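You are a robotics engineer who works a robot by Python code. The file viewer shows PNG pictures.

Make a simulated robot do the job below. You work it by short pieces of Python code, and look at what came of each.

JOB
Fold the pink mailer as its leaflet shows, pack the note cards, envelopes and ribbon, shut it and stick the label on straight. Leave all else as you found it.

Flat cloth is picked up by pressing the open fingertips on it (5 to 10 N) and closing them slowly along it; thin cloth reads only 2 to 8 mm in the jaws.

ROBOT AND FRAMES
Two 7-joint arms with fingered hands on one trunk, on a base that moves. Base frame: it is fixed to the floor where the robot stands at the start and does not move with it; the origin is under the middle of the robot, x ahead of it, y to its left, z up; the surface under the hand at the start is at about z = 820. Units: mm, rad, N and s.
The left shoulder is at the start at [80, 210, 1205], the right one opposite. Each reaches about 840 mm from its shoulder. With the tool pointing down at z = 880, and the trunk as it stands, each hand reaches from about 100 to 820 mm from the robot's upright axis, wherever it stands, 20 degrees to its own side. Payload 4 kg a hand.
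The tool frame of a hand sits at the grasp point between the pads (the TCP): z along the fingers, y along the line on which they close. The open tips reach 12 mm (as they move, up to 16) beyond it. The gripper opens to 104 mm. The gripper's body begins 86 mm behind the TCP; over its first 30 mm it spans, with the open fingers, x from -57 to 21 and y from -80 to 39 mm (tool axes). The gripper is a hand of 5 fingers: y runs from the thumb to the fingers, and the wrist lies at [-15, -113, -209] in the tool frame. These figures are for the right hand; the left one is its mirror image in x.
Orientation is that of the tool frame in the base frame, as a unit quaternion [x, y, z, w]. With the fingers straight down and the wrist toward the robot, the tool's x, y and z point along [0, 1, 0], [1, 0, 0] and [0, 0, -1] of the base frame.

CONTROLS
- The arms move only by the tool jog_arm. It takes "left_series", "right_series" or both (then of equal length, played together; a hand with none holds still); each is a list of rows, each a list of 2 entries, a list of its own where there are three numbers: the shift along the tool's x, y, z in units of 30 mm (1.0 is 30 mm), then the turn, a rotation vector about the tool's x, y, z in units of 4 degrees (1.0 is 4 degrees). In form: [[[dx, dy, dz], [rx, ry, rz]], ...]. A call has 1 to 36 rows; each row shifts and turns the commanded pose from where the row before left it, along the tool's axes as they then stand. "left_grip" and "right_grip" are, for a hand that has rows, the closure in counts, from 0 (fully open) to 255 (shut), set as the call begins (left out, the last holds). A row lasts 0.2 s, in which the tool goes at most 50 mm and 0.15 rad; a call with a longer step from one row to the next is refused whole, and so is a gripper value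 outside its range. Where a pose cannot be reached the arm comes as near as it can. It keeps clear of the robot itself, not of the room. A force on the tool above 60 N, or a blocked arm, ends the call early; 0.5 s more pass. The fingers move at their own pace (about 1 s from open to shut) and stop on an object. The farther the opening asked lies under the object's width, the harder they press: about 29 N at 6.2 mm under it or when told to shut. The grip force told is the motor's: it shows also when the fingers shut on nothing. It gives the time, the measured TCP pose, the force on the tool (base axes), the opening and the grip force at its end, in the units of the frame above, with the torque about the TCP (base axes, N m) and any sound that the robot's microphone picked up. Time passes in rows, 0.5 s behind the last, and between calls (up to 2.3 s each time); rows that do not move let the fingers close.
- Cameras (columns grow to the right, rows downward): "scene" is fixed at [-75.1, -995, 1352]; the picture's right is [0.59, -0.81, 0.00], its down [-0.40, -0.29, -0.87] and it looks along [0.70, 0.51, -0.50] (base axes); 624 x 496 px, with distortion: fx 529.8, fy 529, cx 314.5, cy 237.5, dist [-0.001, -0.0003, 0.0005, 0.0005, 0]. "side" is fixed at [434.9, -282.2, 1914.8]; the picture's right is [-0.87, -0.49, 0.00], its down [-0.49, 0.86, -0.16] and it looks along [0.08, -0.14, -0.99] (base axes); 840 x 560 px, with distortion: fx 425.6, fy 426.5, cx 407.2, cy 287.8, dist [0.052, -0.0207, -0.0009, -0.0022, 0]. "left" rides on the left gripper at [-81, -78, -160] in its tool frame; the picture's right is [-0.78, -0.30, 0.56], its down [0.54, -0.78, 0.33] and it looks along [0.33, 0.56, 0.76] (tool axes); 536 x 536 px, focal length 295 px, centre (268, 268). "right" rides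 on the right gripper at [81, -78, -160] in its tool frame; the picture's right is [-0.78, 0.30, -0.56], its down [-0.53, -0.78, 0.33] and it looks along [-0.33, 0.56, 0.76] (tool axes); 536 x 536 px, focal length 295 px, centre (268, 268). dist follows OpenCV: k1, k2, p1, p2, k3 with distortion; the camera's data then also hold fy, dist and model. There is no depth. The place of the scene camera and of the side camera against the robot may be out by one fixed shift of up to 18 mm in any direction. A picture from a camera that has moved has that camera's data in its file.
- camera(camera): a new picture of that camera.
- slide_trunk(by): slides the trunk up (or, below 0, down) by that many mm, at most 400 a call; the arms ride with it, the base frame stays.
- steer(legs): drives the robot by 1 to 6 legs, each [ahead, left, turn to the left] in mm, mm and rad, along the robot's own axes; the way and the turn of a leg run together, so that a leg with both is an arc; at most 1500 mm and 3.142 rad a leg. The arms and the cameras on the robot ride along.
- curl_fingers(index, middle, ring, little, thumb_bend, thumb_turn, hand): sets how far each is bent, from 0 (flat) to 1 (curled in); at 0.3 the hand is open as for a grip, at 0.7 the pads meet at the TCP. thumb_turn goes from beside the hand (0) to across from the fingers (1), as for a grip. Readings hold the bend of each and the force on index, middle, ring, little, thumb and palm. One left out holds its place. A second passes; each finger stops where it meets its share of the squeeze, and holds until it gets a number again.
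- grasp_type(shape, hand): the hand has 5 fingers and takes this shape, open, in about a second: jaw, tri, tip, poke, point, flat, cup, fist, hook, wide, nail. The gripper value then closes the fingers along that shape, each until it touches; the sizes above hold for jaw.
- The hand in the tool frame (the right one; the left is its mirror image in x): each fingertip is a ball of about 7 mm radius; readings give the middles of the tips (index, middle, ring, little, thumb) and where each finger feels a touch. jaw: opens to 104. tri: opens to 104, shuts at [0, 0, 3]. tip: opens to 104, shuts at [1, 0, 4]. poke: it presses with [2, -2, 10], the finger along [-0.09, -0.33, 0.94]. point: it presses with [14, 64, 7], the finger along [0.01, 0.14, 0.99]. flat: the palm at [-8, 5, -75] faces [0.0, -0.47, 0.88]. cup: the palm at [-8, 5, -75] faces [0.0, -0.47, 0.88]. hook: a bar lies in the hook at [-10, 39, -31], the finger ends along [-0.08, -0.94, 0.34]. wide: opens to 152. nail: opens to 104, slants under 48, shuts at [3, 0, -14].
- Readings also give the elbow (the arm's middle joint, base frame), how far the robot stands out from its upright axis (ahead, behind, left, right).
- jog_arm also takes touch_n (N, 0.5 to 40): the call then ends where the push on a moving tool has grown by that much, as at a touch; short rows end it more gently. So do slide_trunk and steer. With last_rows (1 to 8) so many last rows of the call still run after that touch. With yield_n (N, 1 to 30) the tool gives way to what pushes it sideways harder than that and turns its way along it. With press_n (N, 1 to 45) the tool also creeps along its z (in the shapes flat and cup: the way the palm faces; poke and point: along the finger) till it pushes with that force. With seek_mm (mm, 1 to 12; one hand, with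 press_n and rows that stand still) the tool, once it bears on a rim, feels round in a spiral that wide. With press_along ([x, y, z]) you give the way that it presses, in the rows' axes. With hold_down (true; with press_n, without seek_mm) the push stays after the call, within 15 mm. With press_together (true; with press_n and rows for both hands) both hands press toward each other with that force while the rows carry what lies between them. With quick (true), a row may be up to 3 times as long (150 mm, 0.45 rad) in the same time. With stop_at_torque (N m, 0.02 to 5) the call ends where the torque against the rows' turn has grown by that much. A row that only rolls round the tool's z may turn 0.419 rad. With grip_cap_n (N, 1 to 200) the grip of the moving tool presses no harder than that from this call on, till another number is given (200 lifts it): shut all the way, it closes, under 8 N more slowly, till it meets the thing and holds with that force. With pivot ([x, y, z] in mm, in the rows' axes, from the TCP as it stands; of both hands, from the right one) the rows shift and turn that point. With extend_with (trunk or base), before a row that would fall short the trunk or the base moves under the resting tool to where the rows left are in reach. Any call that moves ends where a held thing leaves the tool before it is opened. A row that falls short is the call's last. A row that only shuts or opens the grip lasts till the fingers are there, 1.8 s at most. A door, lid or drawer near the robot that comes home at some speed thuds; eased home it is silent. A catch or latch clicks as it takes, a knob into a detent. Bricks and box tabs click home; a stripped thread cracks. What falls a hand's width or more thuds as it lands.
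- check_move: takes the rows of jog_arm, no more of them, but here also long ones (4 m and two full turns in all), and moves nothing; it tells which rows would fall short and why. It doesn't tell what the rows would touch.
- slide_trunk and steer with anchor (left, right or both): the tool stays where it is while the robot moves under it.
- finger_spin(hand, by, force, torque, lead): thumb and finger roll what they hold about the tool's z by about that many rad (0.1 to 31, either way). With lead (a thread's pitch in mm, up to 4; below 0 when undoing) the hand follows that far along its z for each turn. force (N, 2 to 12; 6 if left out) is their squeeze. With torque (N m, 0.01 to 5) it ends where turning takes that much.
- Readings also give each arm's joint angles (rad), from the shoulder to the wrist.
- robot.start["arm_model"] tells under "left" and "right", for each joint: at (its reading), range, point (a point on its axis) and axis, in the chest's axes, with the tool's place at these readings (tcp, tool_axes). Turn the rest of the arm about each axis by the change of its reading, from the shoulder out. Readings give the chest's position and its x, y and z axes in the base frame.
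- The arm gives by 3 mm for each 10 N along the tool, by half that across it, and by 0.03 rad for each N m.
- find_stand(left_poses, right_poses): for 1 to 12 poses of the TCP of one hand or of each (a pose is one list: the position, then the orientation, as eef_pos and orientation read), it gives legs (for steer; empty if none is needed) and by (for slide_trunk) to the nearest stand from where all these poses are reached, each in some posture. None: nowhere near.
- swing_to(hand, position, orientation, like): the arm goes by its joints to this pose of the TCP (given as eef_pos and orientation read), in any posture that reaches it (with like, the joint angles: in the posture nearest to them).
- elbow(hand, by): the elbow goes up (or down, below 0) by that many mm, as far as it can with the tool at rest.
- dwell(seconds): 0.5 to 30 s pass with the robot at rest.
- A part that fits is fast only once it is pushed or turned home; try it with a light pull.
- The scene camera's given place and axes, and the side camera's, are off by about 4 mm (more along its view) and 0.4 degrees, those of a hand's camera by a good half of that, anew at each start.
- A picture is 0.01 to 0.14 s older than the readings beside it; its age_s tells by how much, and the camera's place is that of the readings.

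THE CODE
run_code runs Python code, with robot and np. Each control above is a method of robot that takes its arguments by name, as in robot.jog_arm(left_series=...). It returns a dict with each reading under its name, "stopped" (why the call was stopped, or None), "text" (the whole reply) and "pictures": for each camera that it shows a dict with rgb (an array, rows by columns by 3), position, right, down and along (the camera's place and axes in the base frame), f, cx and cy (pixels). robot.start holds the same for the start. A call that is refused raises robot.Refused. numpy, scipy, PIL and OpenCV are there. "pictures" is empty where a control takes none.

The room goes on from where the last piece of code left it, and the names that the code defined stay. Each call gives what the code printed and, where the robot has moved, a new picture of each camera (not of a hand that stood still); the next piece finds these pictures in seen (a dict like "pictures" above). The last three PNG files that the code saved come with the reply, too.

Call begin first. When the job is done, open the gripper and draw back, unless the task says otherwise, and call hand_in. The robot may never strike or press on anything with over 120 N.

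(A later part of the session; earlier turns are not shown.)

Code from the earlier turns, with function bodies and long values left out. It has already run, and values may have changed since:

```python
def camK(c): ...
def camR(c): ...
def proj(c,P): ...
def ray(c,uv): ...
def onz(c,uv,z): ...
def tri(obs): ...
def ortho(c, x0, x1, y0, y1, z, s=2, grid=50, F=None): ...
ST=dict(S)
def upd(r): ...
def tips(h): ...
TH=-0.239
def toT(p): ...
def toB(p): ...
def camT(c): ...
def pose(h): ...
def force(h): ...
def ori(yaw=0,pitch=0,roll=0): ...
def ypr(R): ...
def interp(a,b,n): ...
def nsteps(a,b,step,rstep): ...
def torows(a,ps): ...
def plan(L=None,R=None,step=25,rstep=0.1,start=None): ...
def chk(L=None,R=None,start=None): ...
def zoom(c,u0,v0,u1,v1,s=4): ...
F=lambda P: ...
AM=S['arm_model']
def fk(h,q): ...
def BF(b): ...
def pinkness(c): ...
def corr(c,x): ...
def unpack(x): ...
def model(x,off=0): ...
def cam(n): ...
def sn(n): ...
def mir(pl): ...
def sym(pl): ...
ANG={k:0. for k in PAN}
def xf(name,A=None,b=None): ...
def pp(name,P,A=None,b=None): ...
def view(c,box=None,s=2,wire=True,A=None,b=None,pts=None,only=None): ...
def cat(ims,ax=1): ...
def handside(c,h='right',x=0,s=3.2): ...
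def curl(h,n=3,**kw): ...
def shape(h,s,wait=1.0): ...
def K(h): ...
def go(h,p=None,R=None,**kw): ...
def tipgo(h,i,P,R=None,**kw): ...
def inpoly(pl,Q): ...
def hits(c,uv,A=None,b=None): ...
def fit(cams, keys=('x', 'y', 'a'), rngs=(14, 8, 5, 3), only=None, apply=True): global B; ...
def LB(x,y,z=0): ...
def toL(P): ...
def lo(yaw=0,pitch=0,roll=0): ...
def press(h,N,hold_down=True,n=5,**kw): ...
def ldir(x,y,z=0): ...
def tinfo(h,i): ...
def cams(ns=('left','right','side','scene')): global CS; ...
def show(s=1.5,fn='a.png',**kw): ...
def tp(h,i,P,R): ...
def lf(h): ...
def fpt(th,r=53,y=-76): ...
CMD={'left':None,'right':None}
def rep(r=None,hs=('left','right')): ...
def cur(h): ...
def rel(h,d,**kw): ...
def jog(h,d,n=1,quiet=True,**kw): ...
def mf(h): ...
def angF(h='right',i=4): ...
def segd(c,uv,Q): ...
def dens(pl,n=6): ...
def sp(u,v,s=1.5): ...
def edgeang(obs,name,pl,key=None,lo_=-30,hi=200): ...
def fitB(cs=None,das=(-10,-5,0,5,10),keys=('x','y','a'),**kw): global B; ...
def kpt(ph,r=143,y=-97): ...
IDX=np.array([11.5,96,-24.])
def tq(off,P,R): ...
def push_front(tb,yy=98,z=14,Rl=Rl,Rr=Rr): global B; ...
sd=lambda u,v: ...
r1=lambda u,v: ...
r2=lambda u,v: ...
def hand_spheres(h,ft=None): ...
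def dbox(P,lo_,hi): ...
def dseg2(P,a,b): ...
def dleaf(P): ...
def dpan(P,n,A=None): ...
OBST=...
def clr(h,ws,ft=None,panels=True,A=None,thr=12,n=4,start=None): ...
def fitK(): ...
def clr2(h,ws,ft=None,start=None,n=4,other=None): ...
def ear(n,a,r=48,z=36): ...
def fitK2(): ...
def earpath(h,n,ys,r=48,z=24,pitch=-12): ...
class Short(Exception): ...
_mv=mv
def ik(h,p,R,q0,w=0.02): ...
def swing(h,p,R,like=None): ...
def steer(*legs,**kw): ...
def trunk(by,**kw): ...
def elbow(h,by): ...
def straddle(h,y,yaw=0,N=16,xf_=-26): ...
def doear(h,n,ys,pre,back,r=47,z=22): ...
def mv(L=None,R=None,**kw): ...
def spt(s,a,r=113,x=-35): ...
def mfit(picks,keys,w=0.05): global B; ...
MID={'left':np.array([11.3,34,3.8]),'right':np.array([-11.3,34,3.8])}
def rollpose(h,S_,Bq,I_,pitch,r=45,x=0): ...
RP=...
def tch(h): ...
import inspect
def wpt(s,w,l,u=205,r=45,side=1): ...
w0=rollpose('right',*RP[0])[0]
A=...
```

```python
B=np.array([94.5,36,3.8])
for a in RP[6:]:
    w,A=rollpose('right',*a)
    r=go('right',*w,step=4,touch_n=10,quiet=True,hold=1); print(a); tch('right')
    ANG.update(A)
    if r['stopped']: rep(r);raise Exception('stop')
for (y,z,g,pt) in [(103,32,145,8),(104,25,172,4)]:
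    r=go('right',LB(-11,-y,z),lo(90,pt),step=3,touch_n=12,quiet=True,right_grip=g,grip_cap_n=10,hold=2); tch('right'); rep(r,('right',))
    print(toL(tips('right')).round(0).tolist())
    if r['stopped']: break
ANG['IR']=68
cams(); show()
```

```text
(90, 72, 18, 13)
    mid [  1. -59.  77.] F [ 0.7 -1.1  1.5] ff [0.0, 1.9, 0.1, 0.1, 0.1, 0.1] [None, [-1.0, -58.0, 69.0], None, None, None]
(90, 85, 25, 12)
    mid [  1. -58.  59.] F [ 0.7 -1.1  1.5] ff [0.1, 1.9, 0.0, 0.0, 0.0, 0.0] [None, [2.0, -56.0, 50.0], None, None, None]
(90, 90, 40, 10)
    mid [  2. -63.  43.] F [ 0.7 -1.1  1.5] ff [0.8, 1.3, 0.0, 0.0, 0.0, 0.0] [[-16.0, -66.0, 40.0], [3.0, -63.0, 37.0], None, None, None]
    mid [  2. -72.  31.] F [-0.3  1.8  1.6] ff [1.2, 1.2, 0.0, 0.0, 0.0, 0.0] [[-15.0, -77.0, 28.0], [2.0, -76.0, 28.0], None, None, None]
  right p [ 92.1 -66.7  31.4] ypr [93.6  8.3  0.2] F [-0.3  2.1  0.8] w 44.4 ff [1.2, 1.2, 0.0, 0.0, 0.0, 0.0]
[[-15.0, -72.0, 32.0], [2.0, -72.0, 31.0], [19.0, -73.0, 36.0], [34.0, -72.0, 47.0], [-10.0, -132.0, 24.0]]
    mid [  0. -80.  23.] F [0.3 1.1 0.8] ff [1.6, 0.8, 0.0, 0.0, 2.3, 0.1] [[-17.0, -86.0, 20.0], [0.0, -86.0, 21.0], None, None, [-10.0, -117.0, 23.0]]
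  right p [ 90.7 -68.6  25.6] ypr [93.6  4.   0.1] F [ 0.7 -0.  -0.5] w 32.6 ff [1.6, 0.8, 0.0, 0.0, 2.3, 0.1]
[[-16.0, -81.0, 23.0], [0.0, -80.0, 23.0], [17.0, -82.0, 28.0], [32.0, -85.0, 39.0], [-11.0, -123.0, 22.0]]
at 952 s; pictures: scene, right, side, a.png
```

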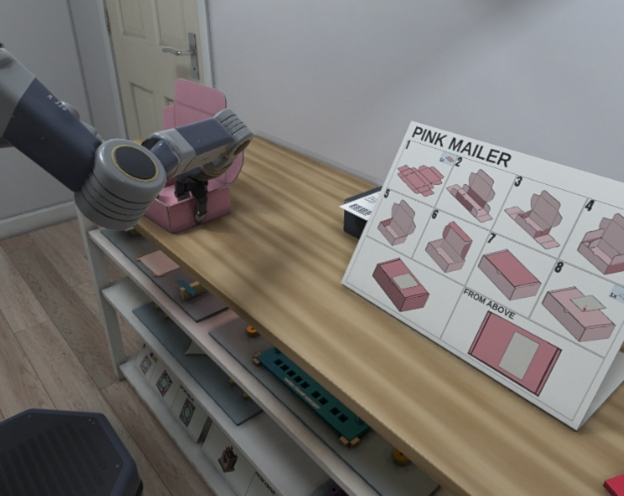

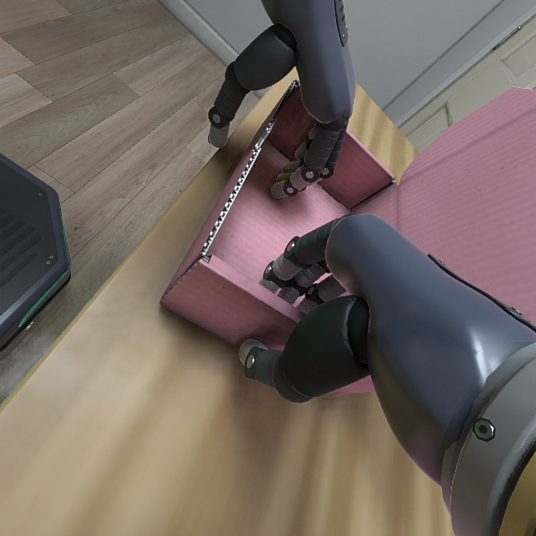

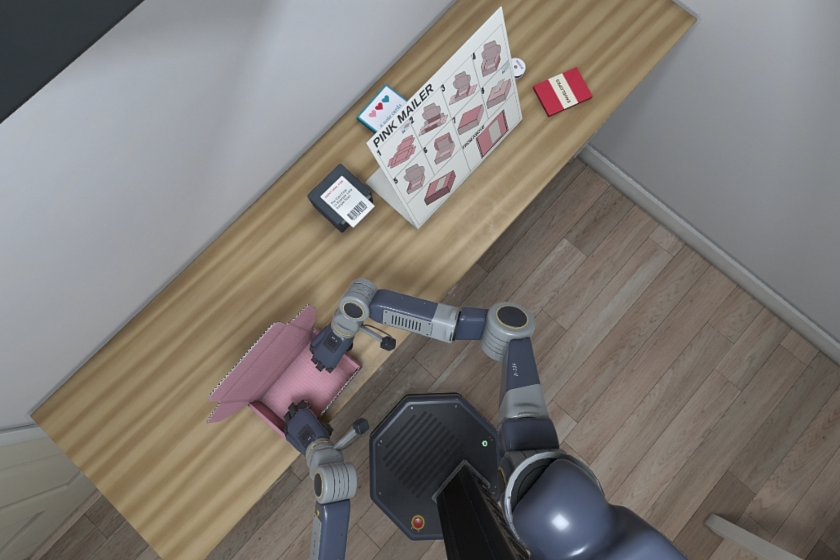

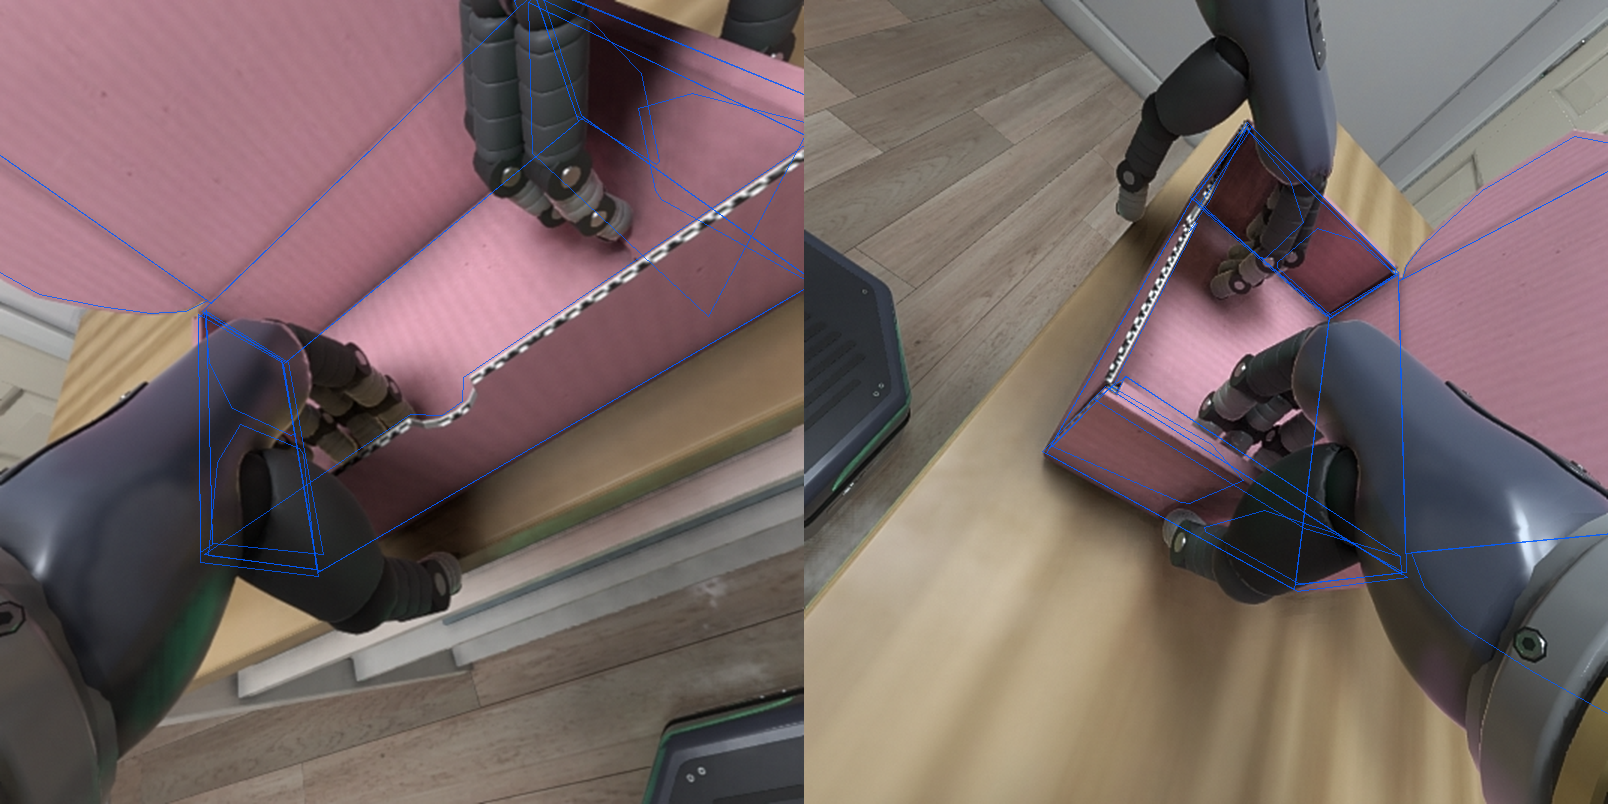

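```python
r=go('right',LB(-10,-104.5,17),lo(90,-2),step=2,touch_n=8,quiet=True,hold=2,right_grip=178,grip_cap_n=8); tch('right'); rep(r,('right',))
print(toL(tips('right')).round(0).tolist())
r=go('right',LB(-10,-109,17.5),lo(90,2),step=1,rstep=1,quiet=True,right_grip=215,grip_cap_n=30,hold=3); tch('right'); rep(r,('right',))
print(toL(tips('right')).round(0).tolist())
cams(); show()
```

```text
mid [  2. -81.  12.] F [-0.2  0.8  1.7] ff [1.0, 0.7, 0.1, 0.0, 0.6, 0.0] [[-14.0, -87.0, 10.0], [3.0, -87.0, 10.0], None, None, [-8.0, -118.0, 15.0]]
  right p [ 92.9 -69.3  16.9] ypr [93.6 -2.   0.1] F [-0.4  0.6  1.8] w 30.7 ff [1.0, 0.7, 0.1, 0.0, 0.6, 0.0]
[[-15.0, -81.0, 12.0], [2.0, -81.0, 12.0], [20.0, -82.0, 17.0], [34.0, -84.0, 28.0], [-9.0, -124.0, 15.0]]
  right p [ 93.6 -71.8  16.3] ypr [93.6  2.1 -0. ] F [-0.5  0.6  1.2] w 17.8 ff [0.1, 0.1, 0.0, 0.0, 0.0, 0.0]
  STOPPED: stopped in row 8 (right hand): the held thing left the tool; the commanded pose is now the
   ['heard: click, click, click, click']
    mid [  3. -93.  13.] F [ 0.1 -3.5  0.4] ff [0.1, 0.1, 0.0, 0.0, 0.0, 0.0] [[-14.0, -89.0, 10.0], [3.0, -89.0, 11.0], None, None, [-8.0, -120.0, 14.0]]
  right p [ 93.6 -71.8  16.3] ypr [93.6  2.1 -0. ] F [-0.5  0.6  1.2] w 17.8 ff [0.1, 0.1, 0.0, 0.0, 0.0, 0.0]
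  STOPPED: stopped in row 8 (right hand): the held thing left the tool; the commanded pose is now the
   ['heard: click, click, click, click']
[[-14.0, -93.0, 13.0], [3.0, -93.0, 13.0], [20.0, -91.0, 17.0], [34.0, -90.0, 29.0], [-8.0, -123.0, 13.0]]
at 956 s; pictures: scene, right, side, a.png
```

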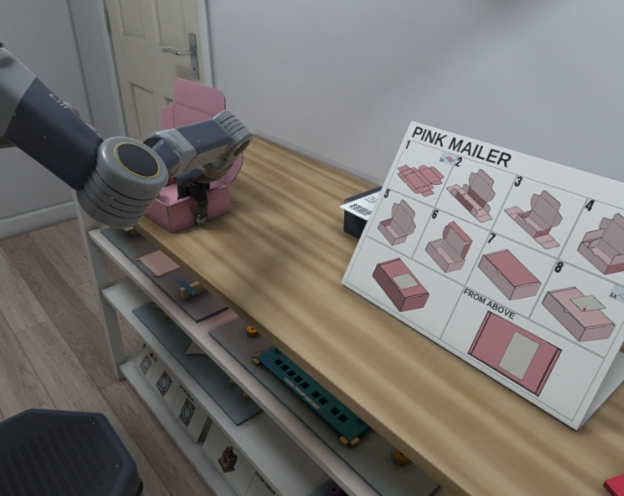

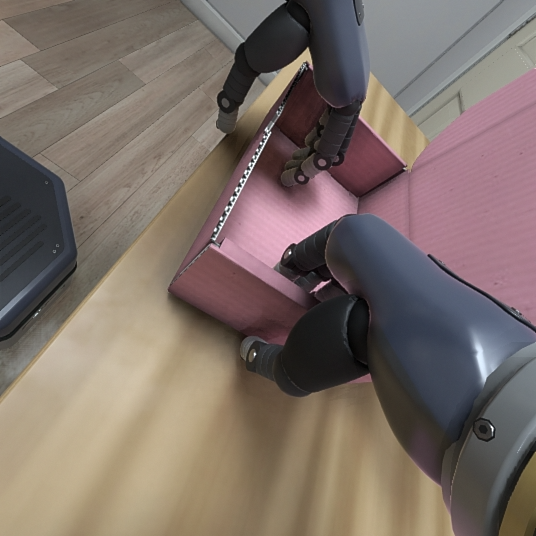

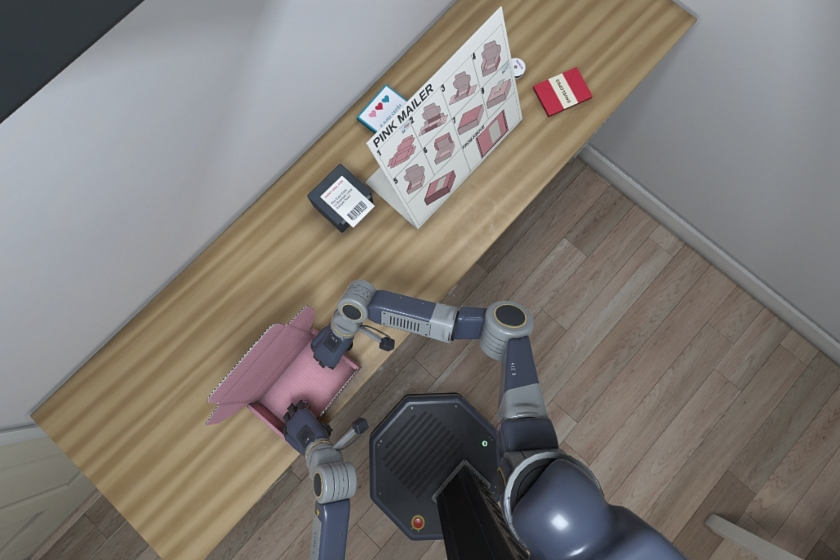

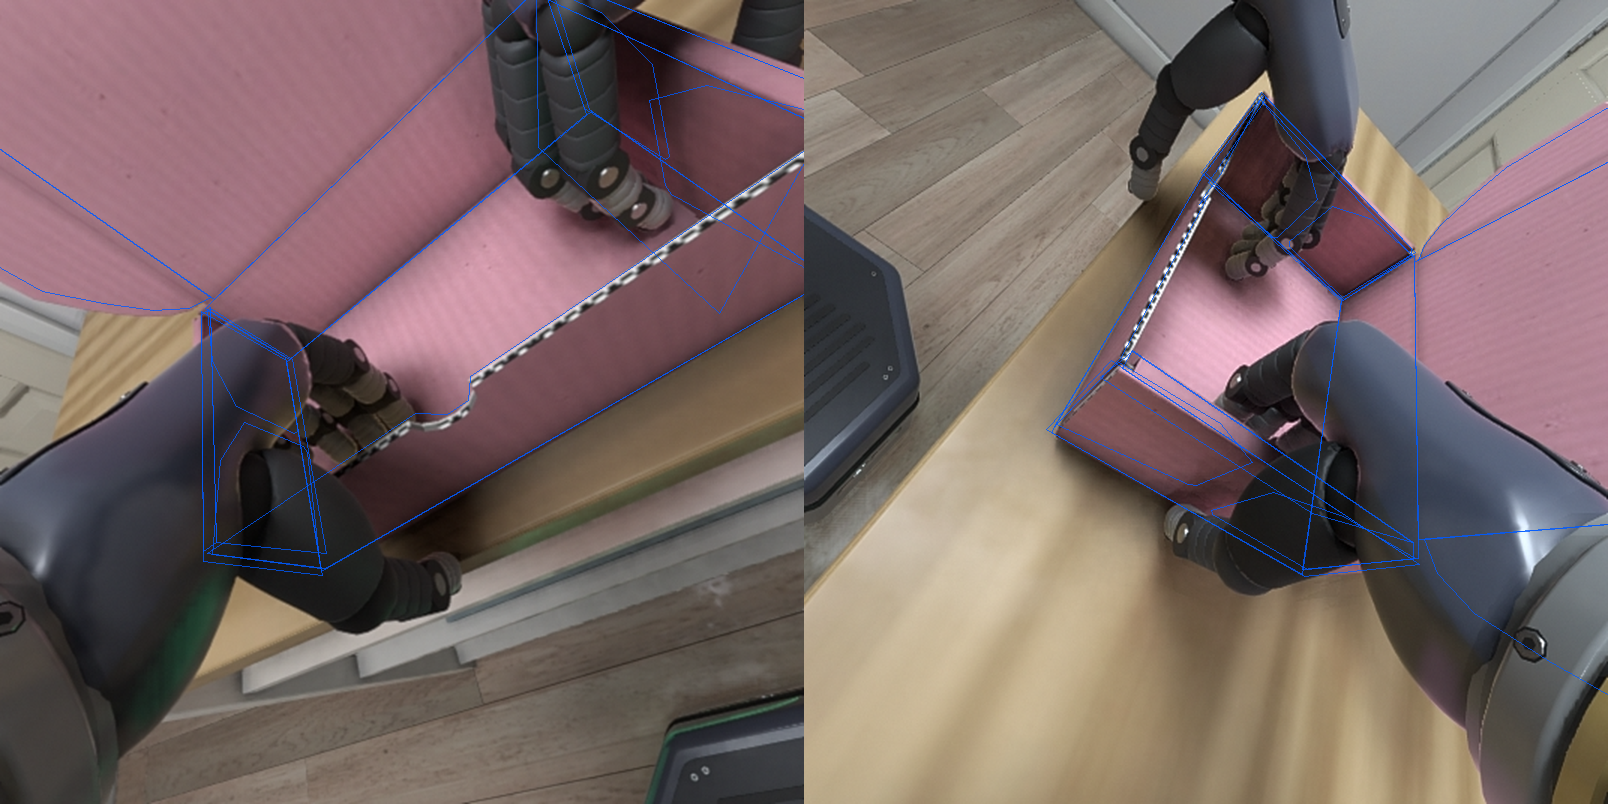

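```python
CMD['right']=None
r=go('right',LB(-10,-109,18),lo(90,2),step=1,rstep=1,quiet=True,right_grip=255,grip_cap_n=20,hold=6); tch('right'); rep(r,('right',))
r=go('right',quiet=True,right_grip=150,hold=4); rep(r,('right',))
r=go('right',LB(-10,-109,105),lo(90,4),step=10,touch_n=5,quiet=True); rep(r,('right',))
ANG['IR']=90
cams();show(fn='b.png',wire=False)
go('right',LB(-40,-150,150),lo(75,4),quiet=True)
CMD['left']=None
r=go('left',pose('left')[0]+[0,0,8],step=3,quiet=True);rep(r,('left',))
r=rel('left',[0,0,110],step=10,quiet=True); rep(r,('left',))
cams();fit(list(CS.values()),keys=('x','y','a','K','lid','WR','WL'),only=['base','SR','K','lid','T','WR','WL','SL','F'],rngs=(8,6,4,3));show(wire=False)
```

```text
mid [   1. -101.   14.] F [-0.5  1.4  0.1] ff [8.2, 6.3, 3.0, 3.0, 19.0, 0.0] [[-17.0, -106.0, 15.0], [1.0, -106.0, 14.0], [17.0, -106.0, 19.0], [33.0, -106.0, 31.0], [-10.0, -115.0, 15.0]]
  right p [ 91.7 -74.4  18.2] ypr [94.2  2.  -0.1] F [0.3 0.7 0.4] w 4.8 ff [8.2, 6.3, 3.0, 3.0, 19.0, 0.0]
  right p [ 92.9 -74.9  19.4] ypr [93.8  2.  -0.1] F [0.5 0.9 0.7] w 42.8 ff [0.1, 0.0, 0.0, 0.0, 0.0, 0.1]
  right p [ 92.2 -74.9 105.2] ypr [93.8  3.7  0.2] F [ 0.5 -0.8  0. ] w 42.8 ff [0.0, 0.1, 0.1, 0.1, 0.1, 0.0]
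  left p [27.1 76.3 14.9] ypr [ 2.8  1.3 -0. ] F [0.9 0.  2.9] w 55.7 ff [0.0, 2.1, 0.1, 0.1, 0.0, 0.0]
  left p [ 30.1  76.6 123.4] ypr [2.8 0.9 0. ] F [0.  0.  0.3] w 55.6 ff [0.1, 0.1, 0.0, 0.0, 0.1, 0.1]
fit {'x': 98.1, 'y': 38.8, 'a': 4.3, 'K': 89.2, 'lid': -4.8, 'WR': -2.0, 'WL': -2.1} med 0.83 {'SR': 4, 'T': 98, 'WR': 60, 'WL': 80, 'F': 22, 'lid': 5, 'SL': 50, 'base': 9}
at 969 s; pictures: scene, right, left, side, b.png, a.png
```

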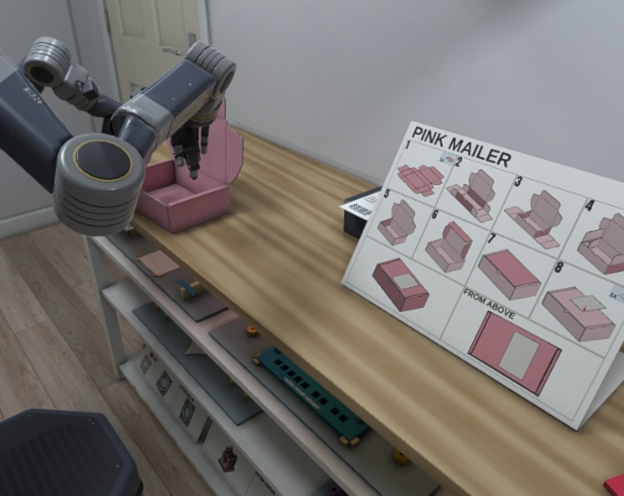

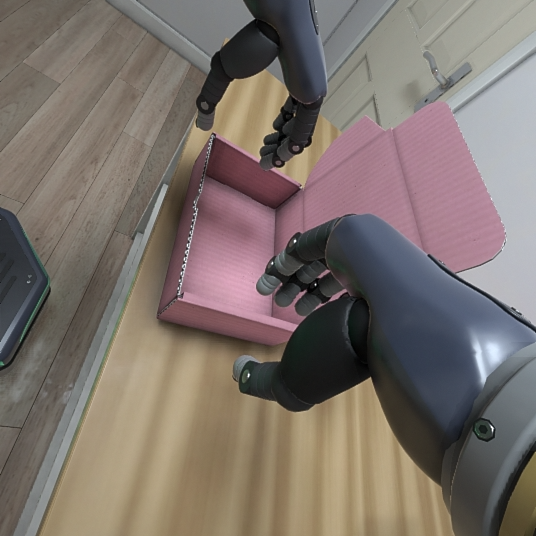

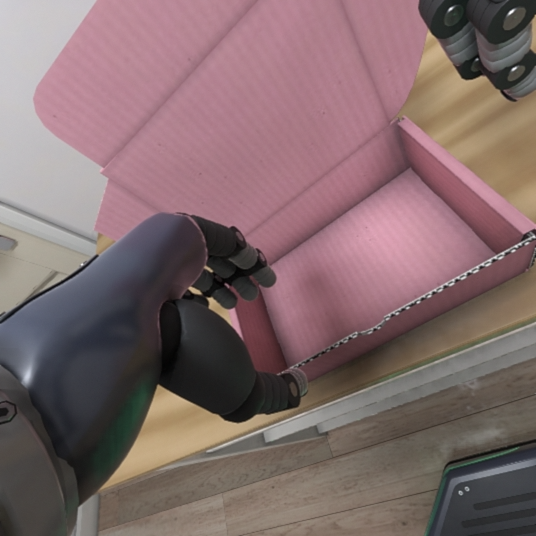

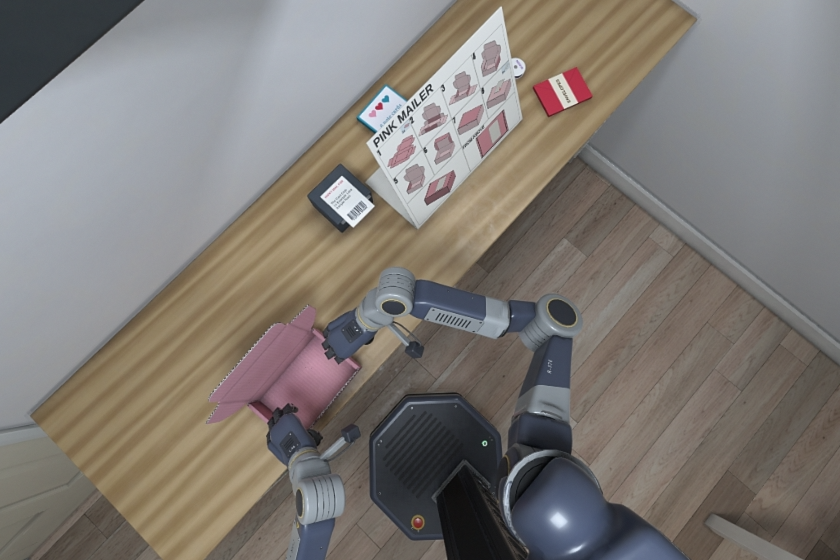

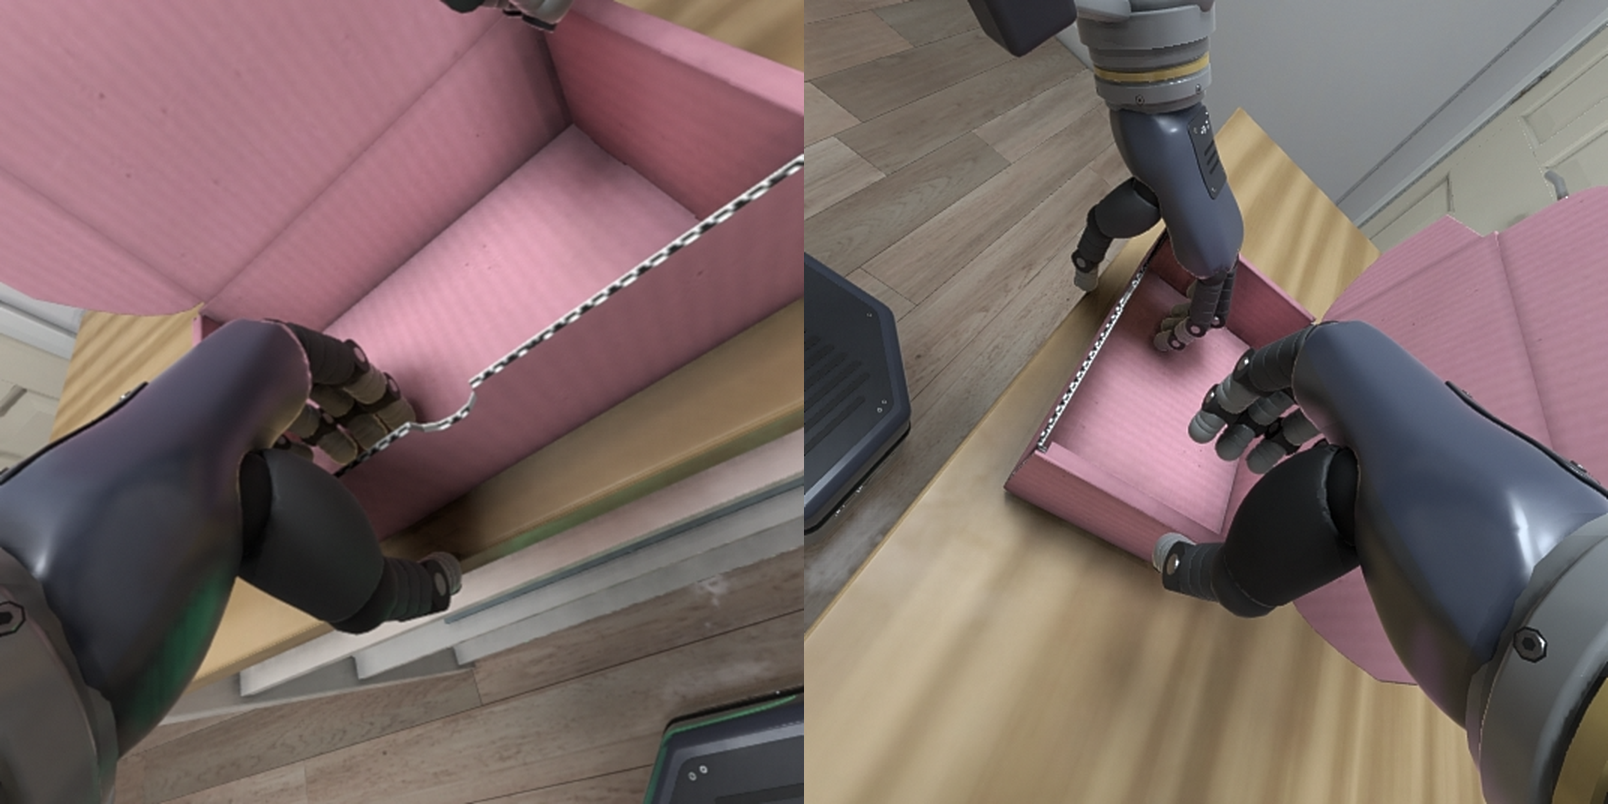

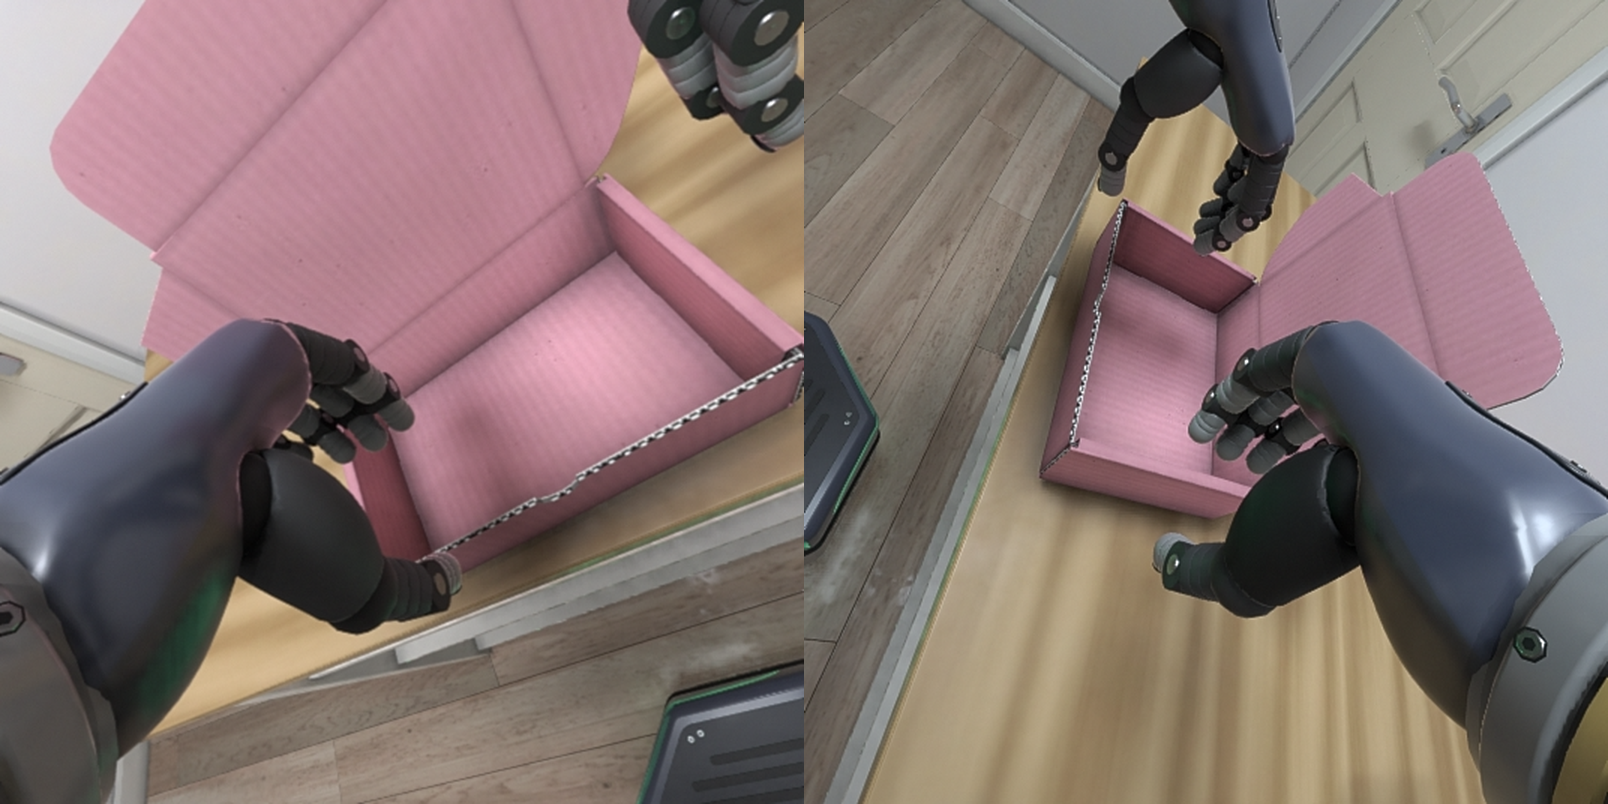

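```python
print(OBST.keys()); print({k:v for k,v in ST.items() if 'chest' in k or 'stand' in k or 'robot' in k or 'trunk' in k})
c=CS['side']
view(c,(330,0,720,240),4,wire=False).save('a.png')
print('wall',onz(c,[[582,152],[700,258],[838,362]],-820))
print('table corners',onz(c,[[696,18],[30,415]],0))
```

```text
dict_keys(['table', 'wall', 'disp', 'label', 'leaf'])
{'trunk travel left (down, up)': [-631.0, 209.0], 'robot x, y, heading': [141.8, 5.2, -0.236], 'stands out': [511.0, 270.0, 344.0, 520.0], 'chest position': [147.3, 2.1, 1254.9], 'chest axes': [[0.9723, -0.2336, -0.0023], [0.2336, 0.9723, 0.0007], [0.002, -0.0012, 1.0]]}
wall [[   23.44 -1453.47  -820.  ]
 [ -692.52 -1417.31  -820.  ]
 [-1396.76 -1447.33  -820.  ]]
table corners [[   19.45 -1428.25     0.  ]
 [  531.1    540.2      0.  ]]
at 969 s; pictures: a.png
```

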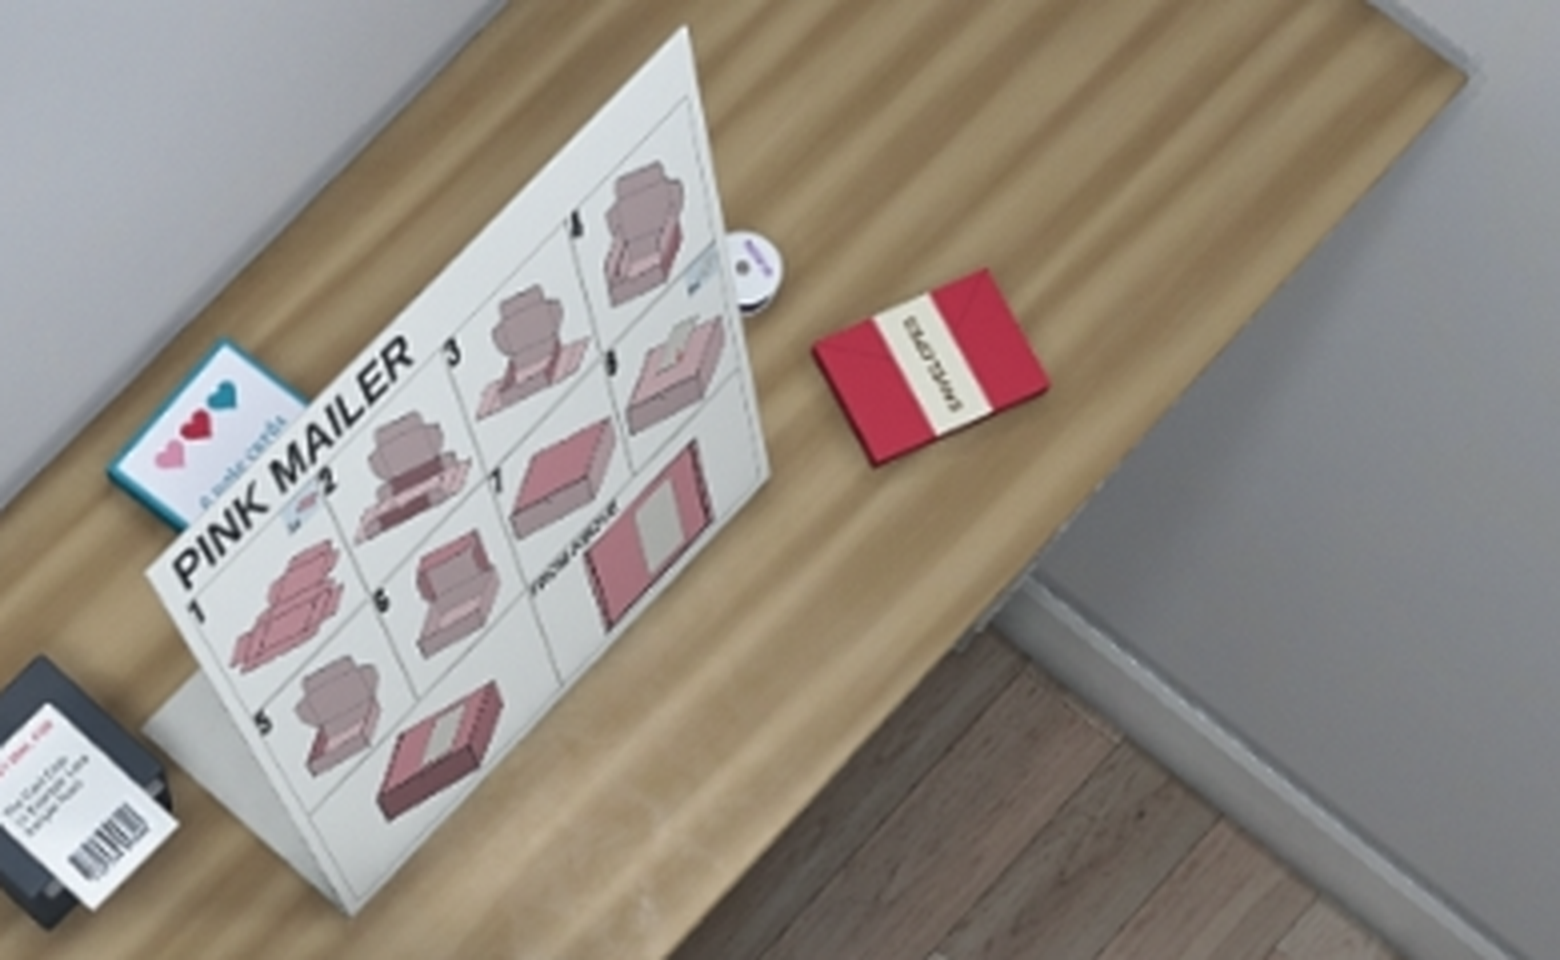

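```python
c=CS['side']
def su(u,v): return np.array([330+u/4,v/4])
for z in (15,30):
    print('z',z)
    print(' cards',onz(c,[su(223,339),su(108,467),su(310,402),su(185,530)],z).round(0).tolist())
    print(' env',onz(c,[su(988,268),su(1049,384),su(877,462),su(812,345)],z).round(0).tolist())
    print(' rib',onz(c,[su(742,268),su(783,268),su(745,231)],z).round(0).tolist())
print(c['position'])
ortho(c,-50,600,-1150,-250,20,s=1.7).save('a.png')
```

```text
z 15
 cards [[515.0, -675.0, 15.0], [507.0, -553.0, 15.0], [440.0, -683.0, 15.0], [437.0, -557.0, 15.0]]
 env [[165.0, -1074.0, 15.0], [79.0, -1036.0, 15.0], [128.0, -914.0, 15.0], [216.0, -949.0, 15.0]]
 rib [[290.0, -960.0, 15.0], [269.0, -979.0, 15.0], [306.0, -982.0, 15.0]]
z 30
 cards [[507.0, -668.0, 30.0], [499.0, -548.0, 30.0], [433.0, -676.0, 30.0], [431.0, -551.0, 30.0]]
 env [[162.0, -1062.0, 30.0], [78.0, -1024.0, 30.0], [125.0, -904.0, 30.0], [213.0, -938.0, 30.0]]
 rib [[285.0, -949.0, 30.0], [265.0, -968.0, 30.0], [302.0, -971.0, 30.0]]
[ -40.56 -171.62 1091.35]
at 969 s; pictures: a.png
```

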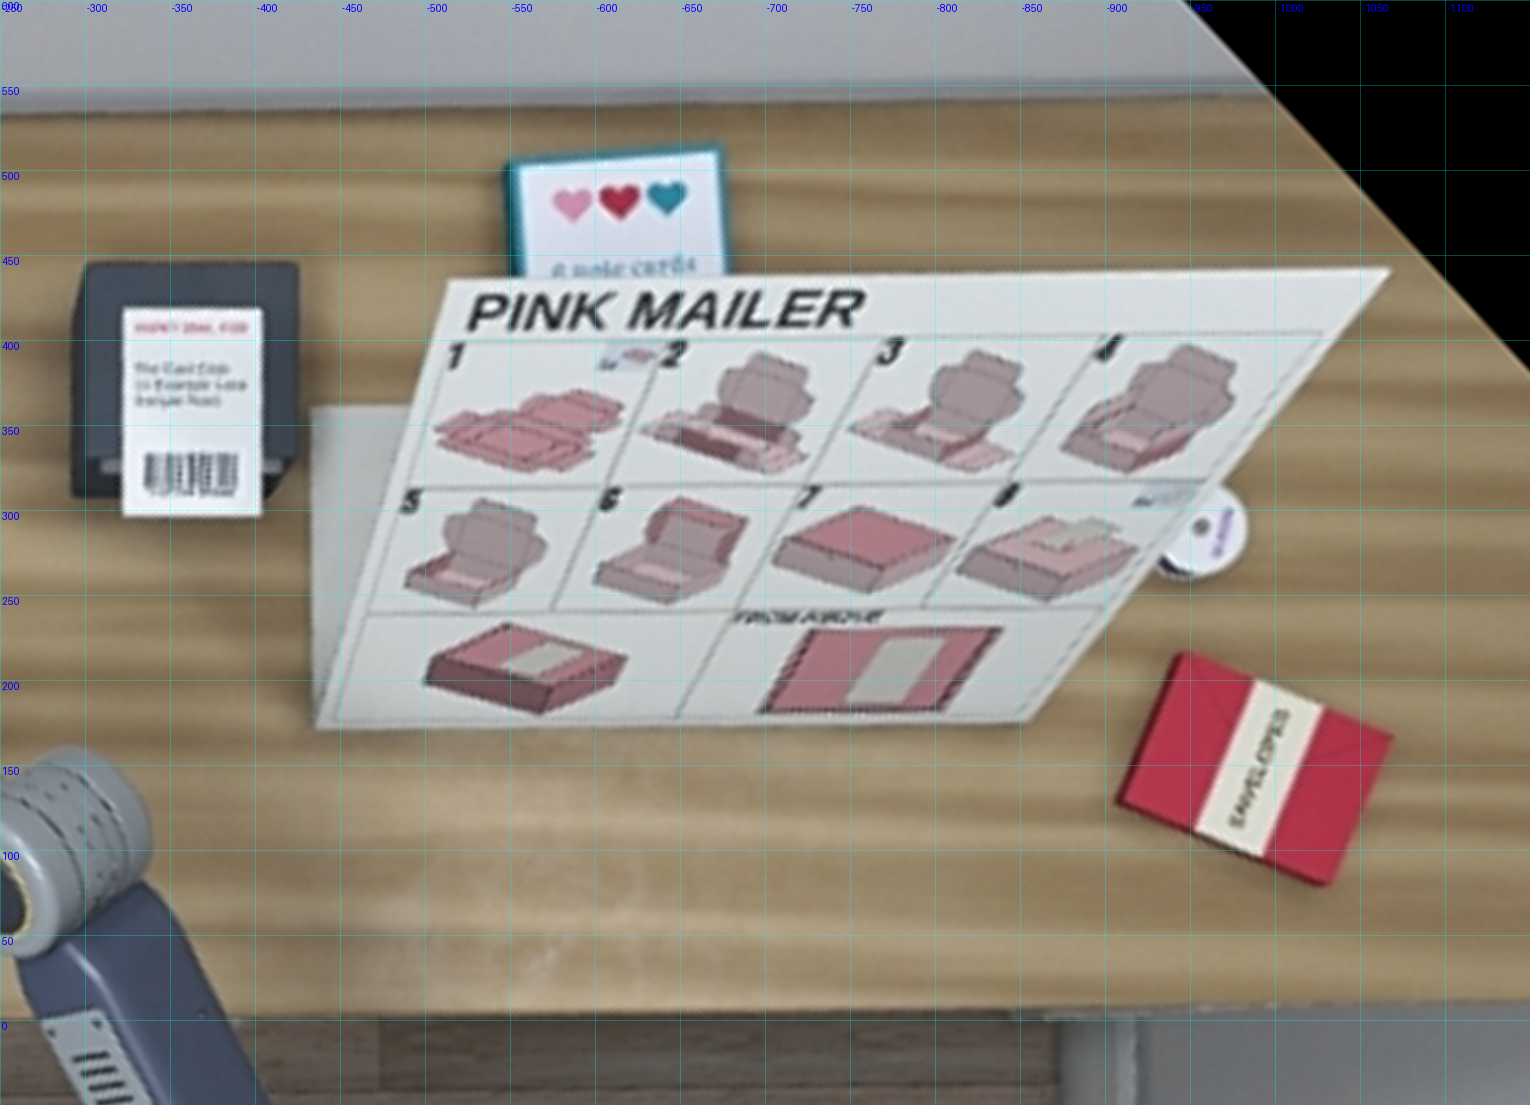

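```python
c=CS['side']
ax=toT([*ST['robot x, y, heading'][:2],0]);print('axis',ax)
V=[[408,394],[463,392],[502,431],[370,438],[371,500],[411,539]]
for z in (-700,-600,-520):
    P=onz(c,V,z);print(z,(P[:,:2]-ax[:2]).round(0).tolist(),np.linalg.norm(P[:,:2]-ax[:2],axis=1).round(0))
print('chair',onz(c,[[710,520],[800,555]],-820).round(0),onz(c,[[710,520]],-700).round(0))
for h in ('left','right'): print(h,np.array(AM[h]['range']).round(2).tolist(),fk(h,ST[h+'_joint angles'])[2].round(0).tolist())
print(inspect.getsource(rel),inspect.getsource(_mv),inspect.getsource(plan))
```

```text
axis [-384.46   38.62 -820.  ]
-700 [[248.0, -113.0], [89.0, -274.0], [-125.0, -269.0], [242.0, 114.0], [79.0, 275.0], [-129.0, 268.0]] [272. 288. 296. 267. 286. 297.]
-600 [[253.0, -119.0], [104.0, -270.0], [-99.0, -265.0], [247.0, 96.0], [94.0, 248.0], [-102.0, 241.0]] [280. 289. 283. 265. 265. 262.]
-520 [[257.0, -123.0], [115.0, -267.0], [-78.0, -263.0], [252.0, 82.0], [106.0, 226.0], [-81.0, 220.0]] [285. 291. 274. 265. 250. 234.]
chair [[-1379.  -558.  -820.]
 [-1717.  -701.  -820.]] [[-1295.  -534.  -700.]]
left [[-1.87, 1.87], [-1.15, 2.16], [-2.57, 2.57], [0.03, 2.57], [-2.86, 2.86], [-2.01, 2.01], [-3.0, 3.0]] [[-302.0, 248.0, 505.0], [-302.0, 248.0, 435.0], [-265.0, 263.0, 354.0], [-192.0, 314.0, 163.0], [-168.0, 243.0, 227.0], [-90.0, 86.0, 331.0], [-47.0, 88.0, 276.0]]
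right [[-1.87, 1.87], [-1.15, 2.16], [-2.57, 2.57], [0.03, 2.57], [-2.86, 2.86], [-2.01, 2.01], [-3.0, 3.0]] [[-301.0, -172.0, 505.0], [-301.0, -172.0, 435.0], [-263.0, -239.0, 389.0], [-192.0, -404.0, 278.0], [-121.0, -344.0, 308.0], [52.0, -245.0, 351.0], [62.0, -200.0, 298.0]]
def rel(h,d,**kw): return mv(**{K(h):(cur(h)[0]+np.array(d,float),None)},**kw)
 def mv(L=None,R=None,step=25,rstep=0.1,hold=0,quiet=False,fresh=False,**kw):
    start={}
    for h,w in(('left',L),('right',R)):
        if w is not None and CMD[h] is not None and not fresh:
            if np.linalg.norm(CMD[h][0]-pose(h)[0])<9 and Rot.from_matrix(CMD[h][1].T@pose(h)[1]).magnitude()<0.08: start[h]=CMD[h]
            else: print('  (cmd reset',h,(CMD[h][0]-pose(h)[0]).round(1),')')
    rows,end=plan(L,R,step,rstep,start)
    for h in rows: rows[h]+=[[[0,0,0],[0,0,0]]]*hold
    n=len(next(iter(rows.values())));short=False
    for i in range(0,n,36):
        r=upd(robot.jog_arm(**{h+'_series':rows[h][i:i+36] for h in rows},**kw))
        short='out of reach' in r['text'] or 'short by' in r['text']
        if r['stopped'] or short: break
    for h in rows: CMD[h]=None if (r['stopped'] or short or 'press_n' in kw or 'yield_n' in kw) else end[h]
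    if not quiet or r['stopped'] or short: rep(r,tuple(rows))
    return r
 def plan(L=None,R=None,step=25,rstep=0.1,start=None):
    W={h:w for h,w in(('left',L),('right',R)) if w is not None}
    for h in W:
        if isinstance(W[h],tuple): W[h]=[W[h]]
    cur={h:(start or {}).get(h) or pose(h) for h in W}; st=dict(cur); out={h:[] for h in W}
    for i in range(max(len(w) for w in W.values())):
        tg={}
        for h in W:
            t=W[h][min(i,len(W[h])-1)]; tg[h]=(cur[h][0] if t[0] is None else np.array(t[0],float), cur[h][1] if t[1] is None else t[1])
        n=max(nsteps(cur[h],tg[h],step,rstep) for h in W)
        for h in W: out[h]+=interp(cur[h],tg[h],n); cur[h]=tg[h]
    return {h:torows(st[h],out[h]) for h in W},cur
at 969 s; pictures: none, as the robot has not moved
```

```python
def RF(f,l,z):
    a=ST['robot x, y, heading'][2]-TH;ax=toT([*ST['robot x, y, heading'][:2],0])
    return np.array([ax[0]+f*np.cos(a)-l*np.sin(a),ax[1]+f*np.sin(a)+l*np.cos(a),z])
def hd(): return np.degrees(ST['robot x, y, heading'][2]-TH)
def ro(yaw=0,pitch=0,roll=0): return ori(yaw+hd(),pitch,roll)
def armclr(h,q=None,thr=60,quiet=False):
    P=fk(h,ST[h+'_joint angles'] if q is None else q)[2];o={}
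    S=[(P[1]+(P[3]-P[1])*t,58,'up') for t in np.linspace(0,1,8)]+[(P[3]+(P[5]-P[3])*t,48,'fore') for t in np.linspace(0,1,10)]+[(P[3],70,'elbow'),(P[5],62,'wrist'),(P[6],45,'j7')]
    C=np.array([s[0] for s in S]);r=np.array([s[1] for s in S])
    fs=dict(OBST)
    for k in ('lid','T','WL','WR','F','SL','SR'): fs[k]=(lambda P,k=k:dpan(P,k,None))
    for k,f in fs.items():
        d=f(C)-r;j=np.argmin(d)
        if d[j]<thr:o[k]=(round(float(d[j])),S[j][2])
    if not quiet: print('  arm',h,o,'elbow',P[3].round(0),'wrist',P[5].round(0))
    return o
def drive(X,Y,H):
    a=np.radians(hd());d=np.array([X,Y])-RF(0,0,0)[:2];f=d@[np.cos(a),np.sin(a)];l=d@[-np.sin(a),np.cos(a)];t=np.radians(H)-a
    legs=[[f,l,0]] if np.hypot(f,l)>2 else []
    if abs(t)>0.01: legs.append([0,0,t])
    r=steer(*legs);print('  axis',RF(0,0,0).round(0));return r
TL=(RF(340,190,190),ro(-15,5));TR=(RF(340,-190,190),ro(15,5))
clr('left',TL,start=pose('left'),thr=30);clr('right',TR,start=pose('right'),thr=30)
r=chk(L=TL,R=TR)
mv(L=TL,R=TR);armclr('left');armclr('right');print(ST['left_joint angles'],ST['right_joint angles'],ST['stands out'])
```

```text
clr left {}
  clr right {}
left hand would fall short: row 2 (row 2: the arm would meet the robot's body; short by 9.0 mm and 0.017 rad; the last pose is in reach with the trunk moved by 50.0 mm; with extend_with the robot looks for a place from which the rows are in reach)
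left fingertips at the last pose, as now bent (base frame): [[544.0, 88.0, 1010.0], [552.0, 103.0, 1009.0], [561.0, 116.0, 1012.0], [569.0, 130.0, 1026.0], [485.0, 127.0, 1003.0]]
right fingertips at the last pose, as now bent (base frame): [[455.0, -252.0, 1007.0], [455.0, -269.0, 1007.0], [457.0, -286.0, 1011.0], [458.0, -301.0, 1023.0], [397.0, -259.0, 1003.0]]
  left p [-42.8 223.3 187.4] ypr [-14.4   4.6  -0.1] F [-0.2  0.4 -0.1] w 55.6 ff [0.0, 0.1, 0.0, 0.1, 0.1, 0.0]
  right p [ -41.  -150.7  188.4] ypr [15.9  5.2 -0.3] F [0.  0.2 0.6] w 42.8 ff [0.0, 0.1, 0.1, 0.0, 0.0, 0.0]
   ["left hand out of reach, approached as far as the arm can: row 12 (row 12: the arm would meet the robot's body; short by 6.0 mm and 0.017 rad)"]
Traceback (most recent call last):
  File "code100", line 25, in <module>
    mv(L=TL,R=TR);armclr('left');armclr('right');print(ST['left_joint angles'],ST['right_joint angles'],ST['stands out'])
    ~~^^^^^^^^^^^
  File "code65", line 7, in mv
    return _mv2(L,R,**kw)
  File "code58", line 6, in mv
    if not soft and ('out of reach' in r['text'] or 'short by' in r['text']): raise Short('fell short')
                                                                              ^^^^^^^^^^^^^^^^^^^^^^^^^
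Short: fell short
at 973 s; pictures: scene, right, left, side
```

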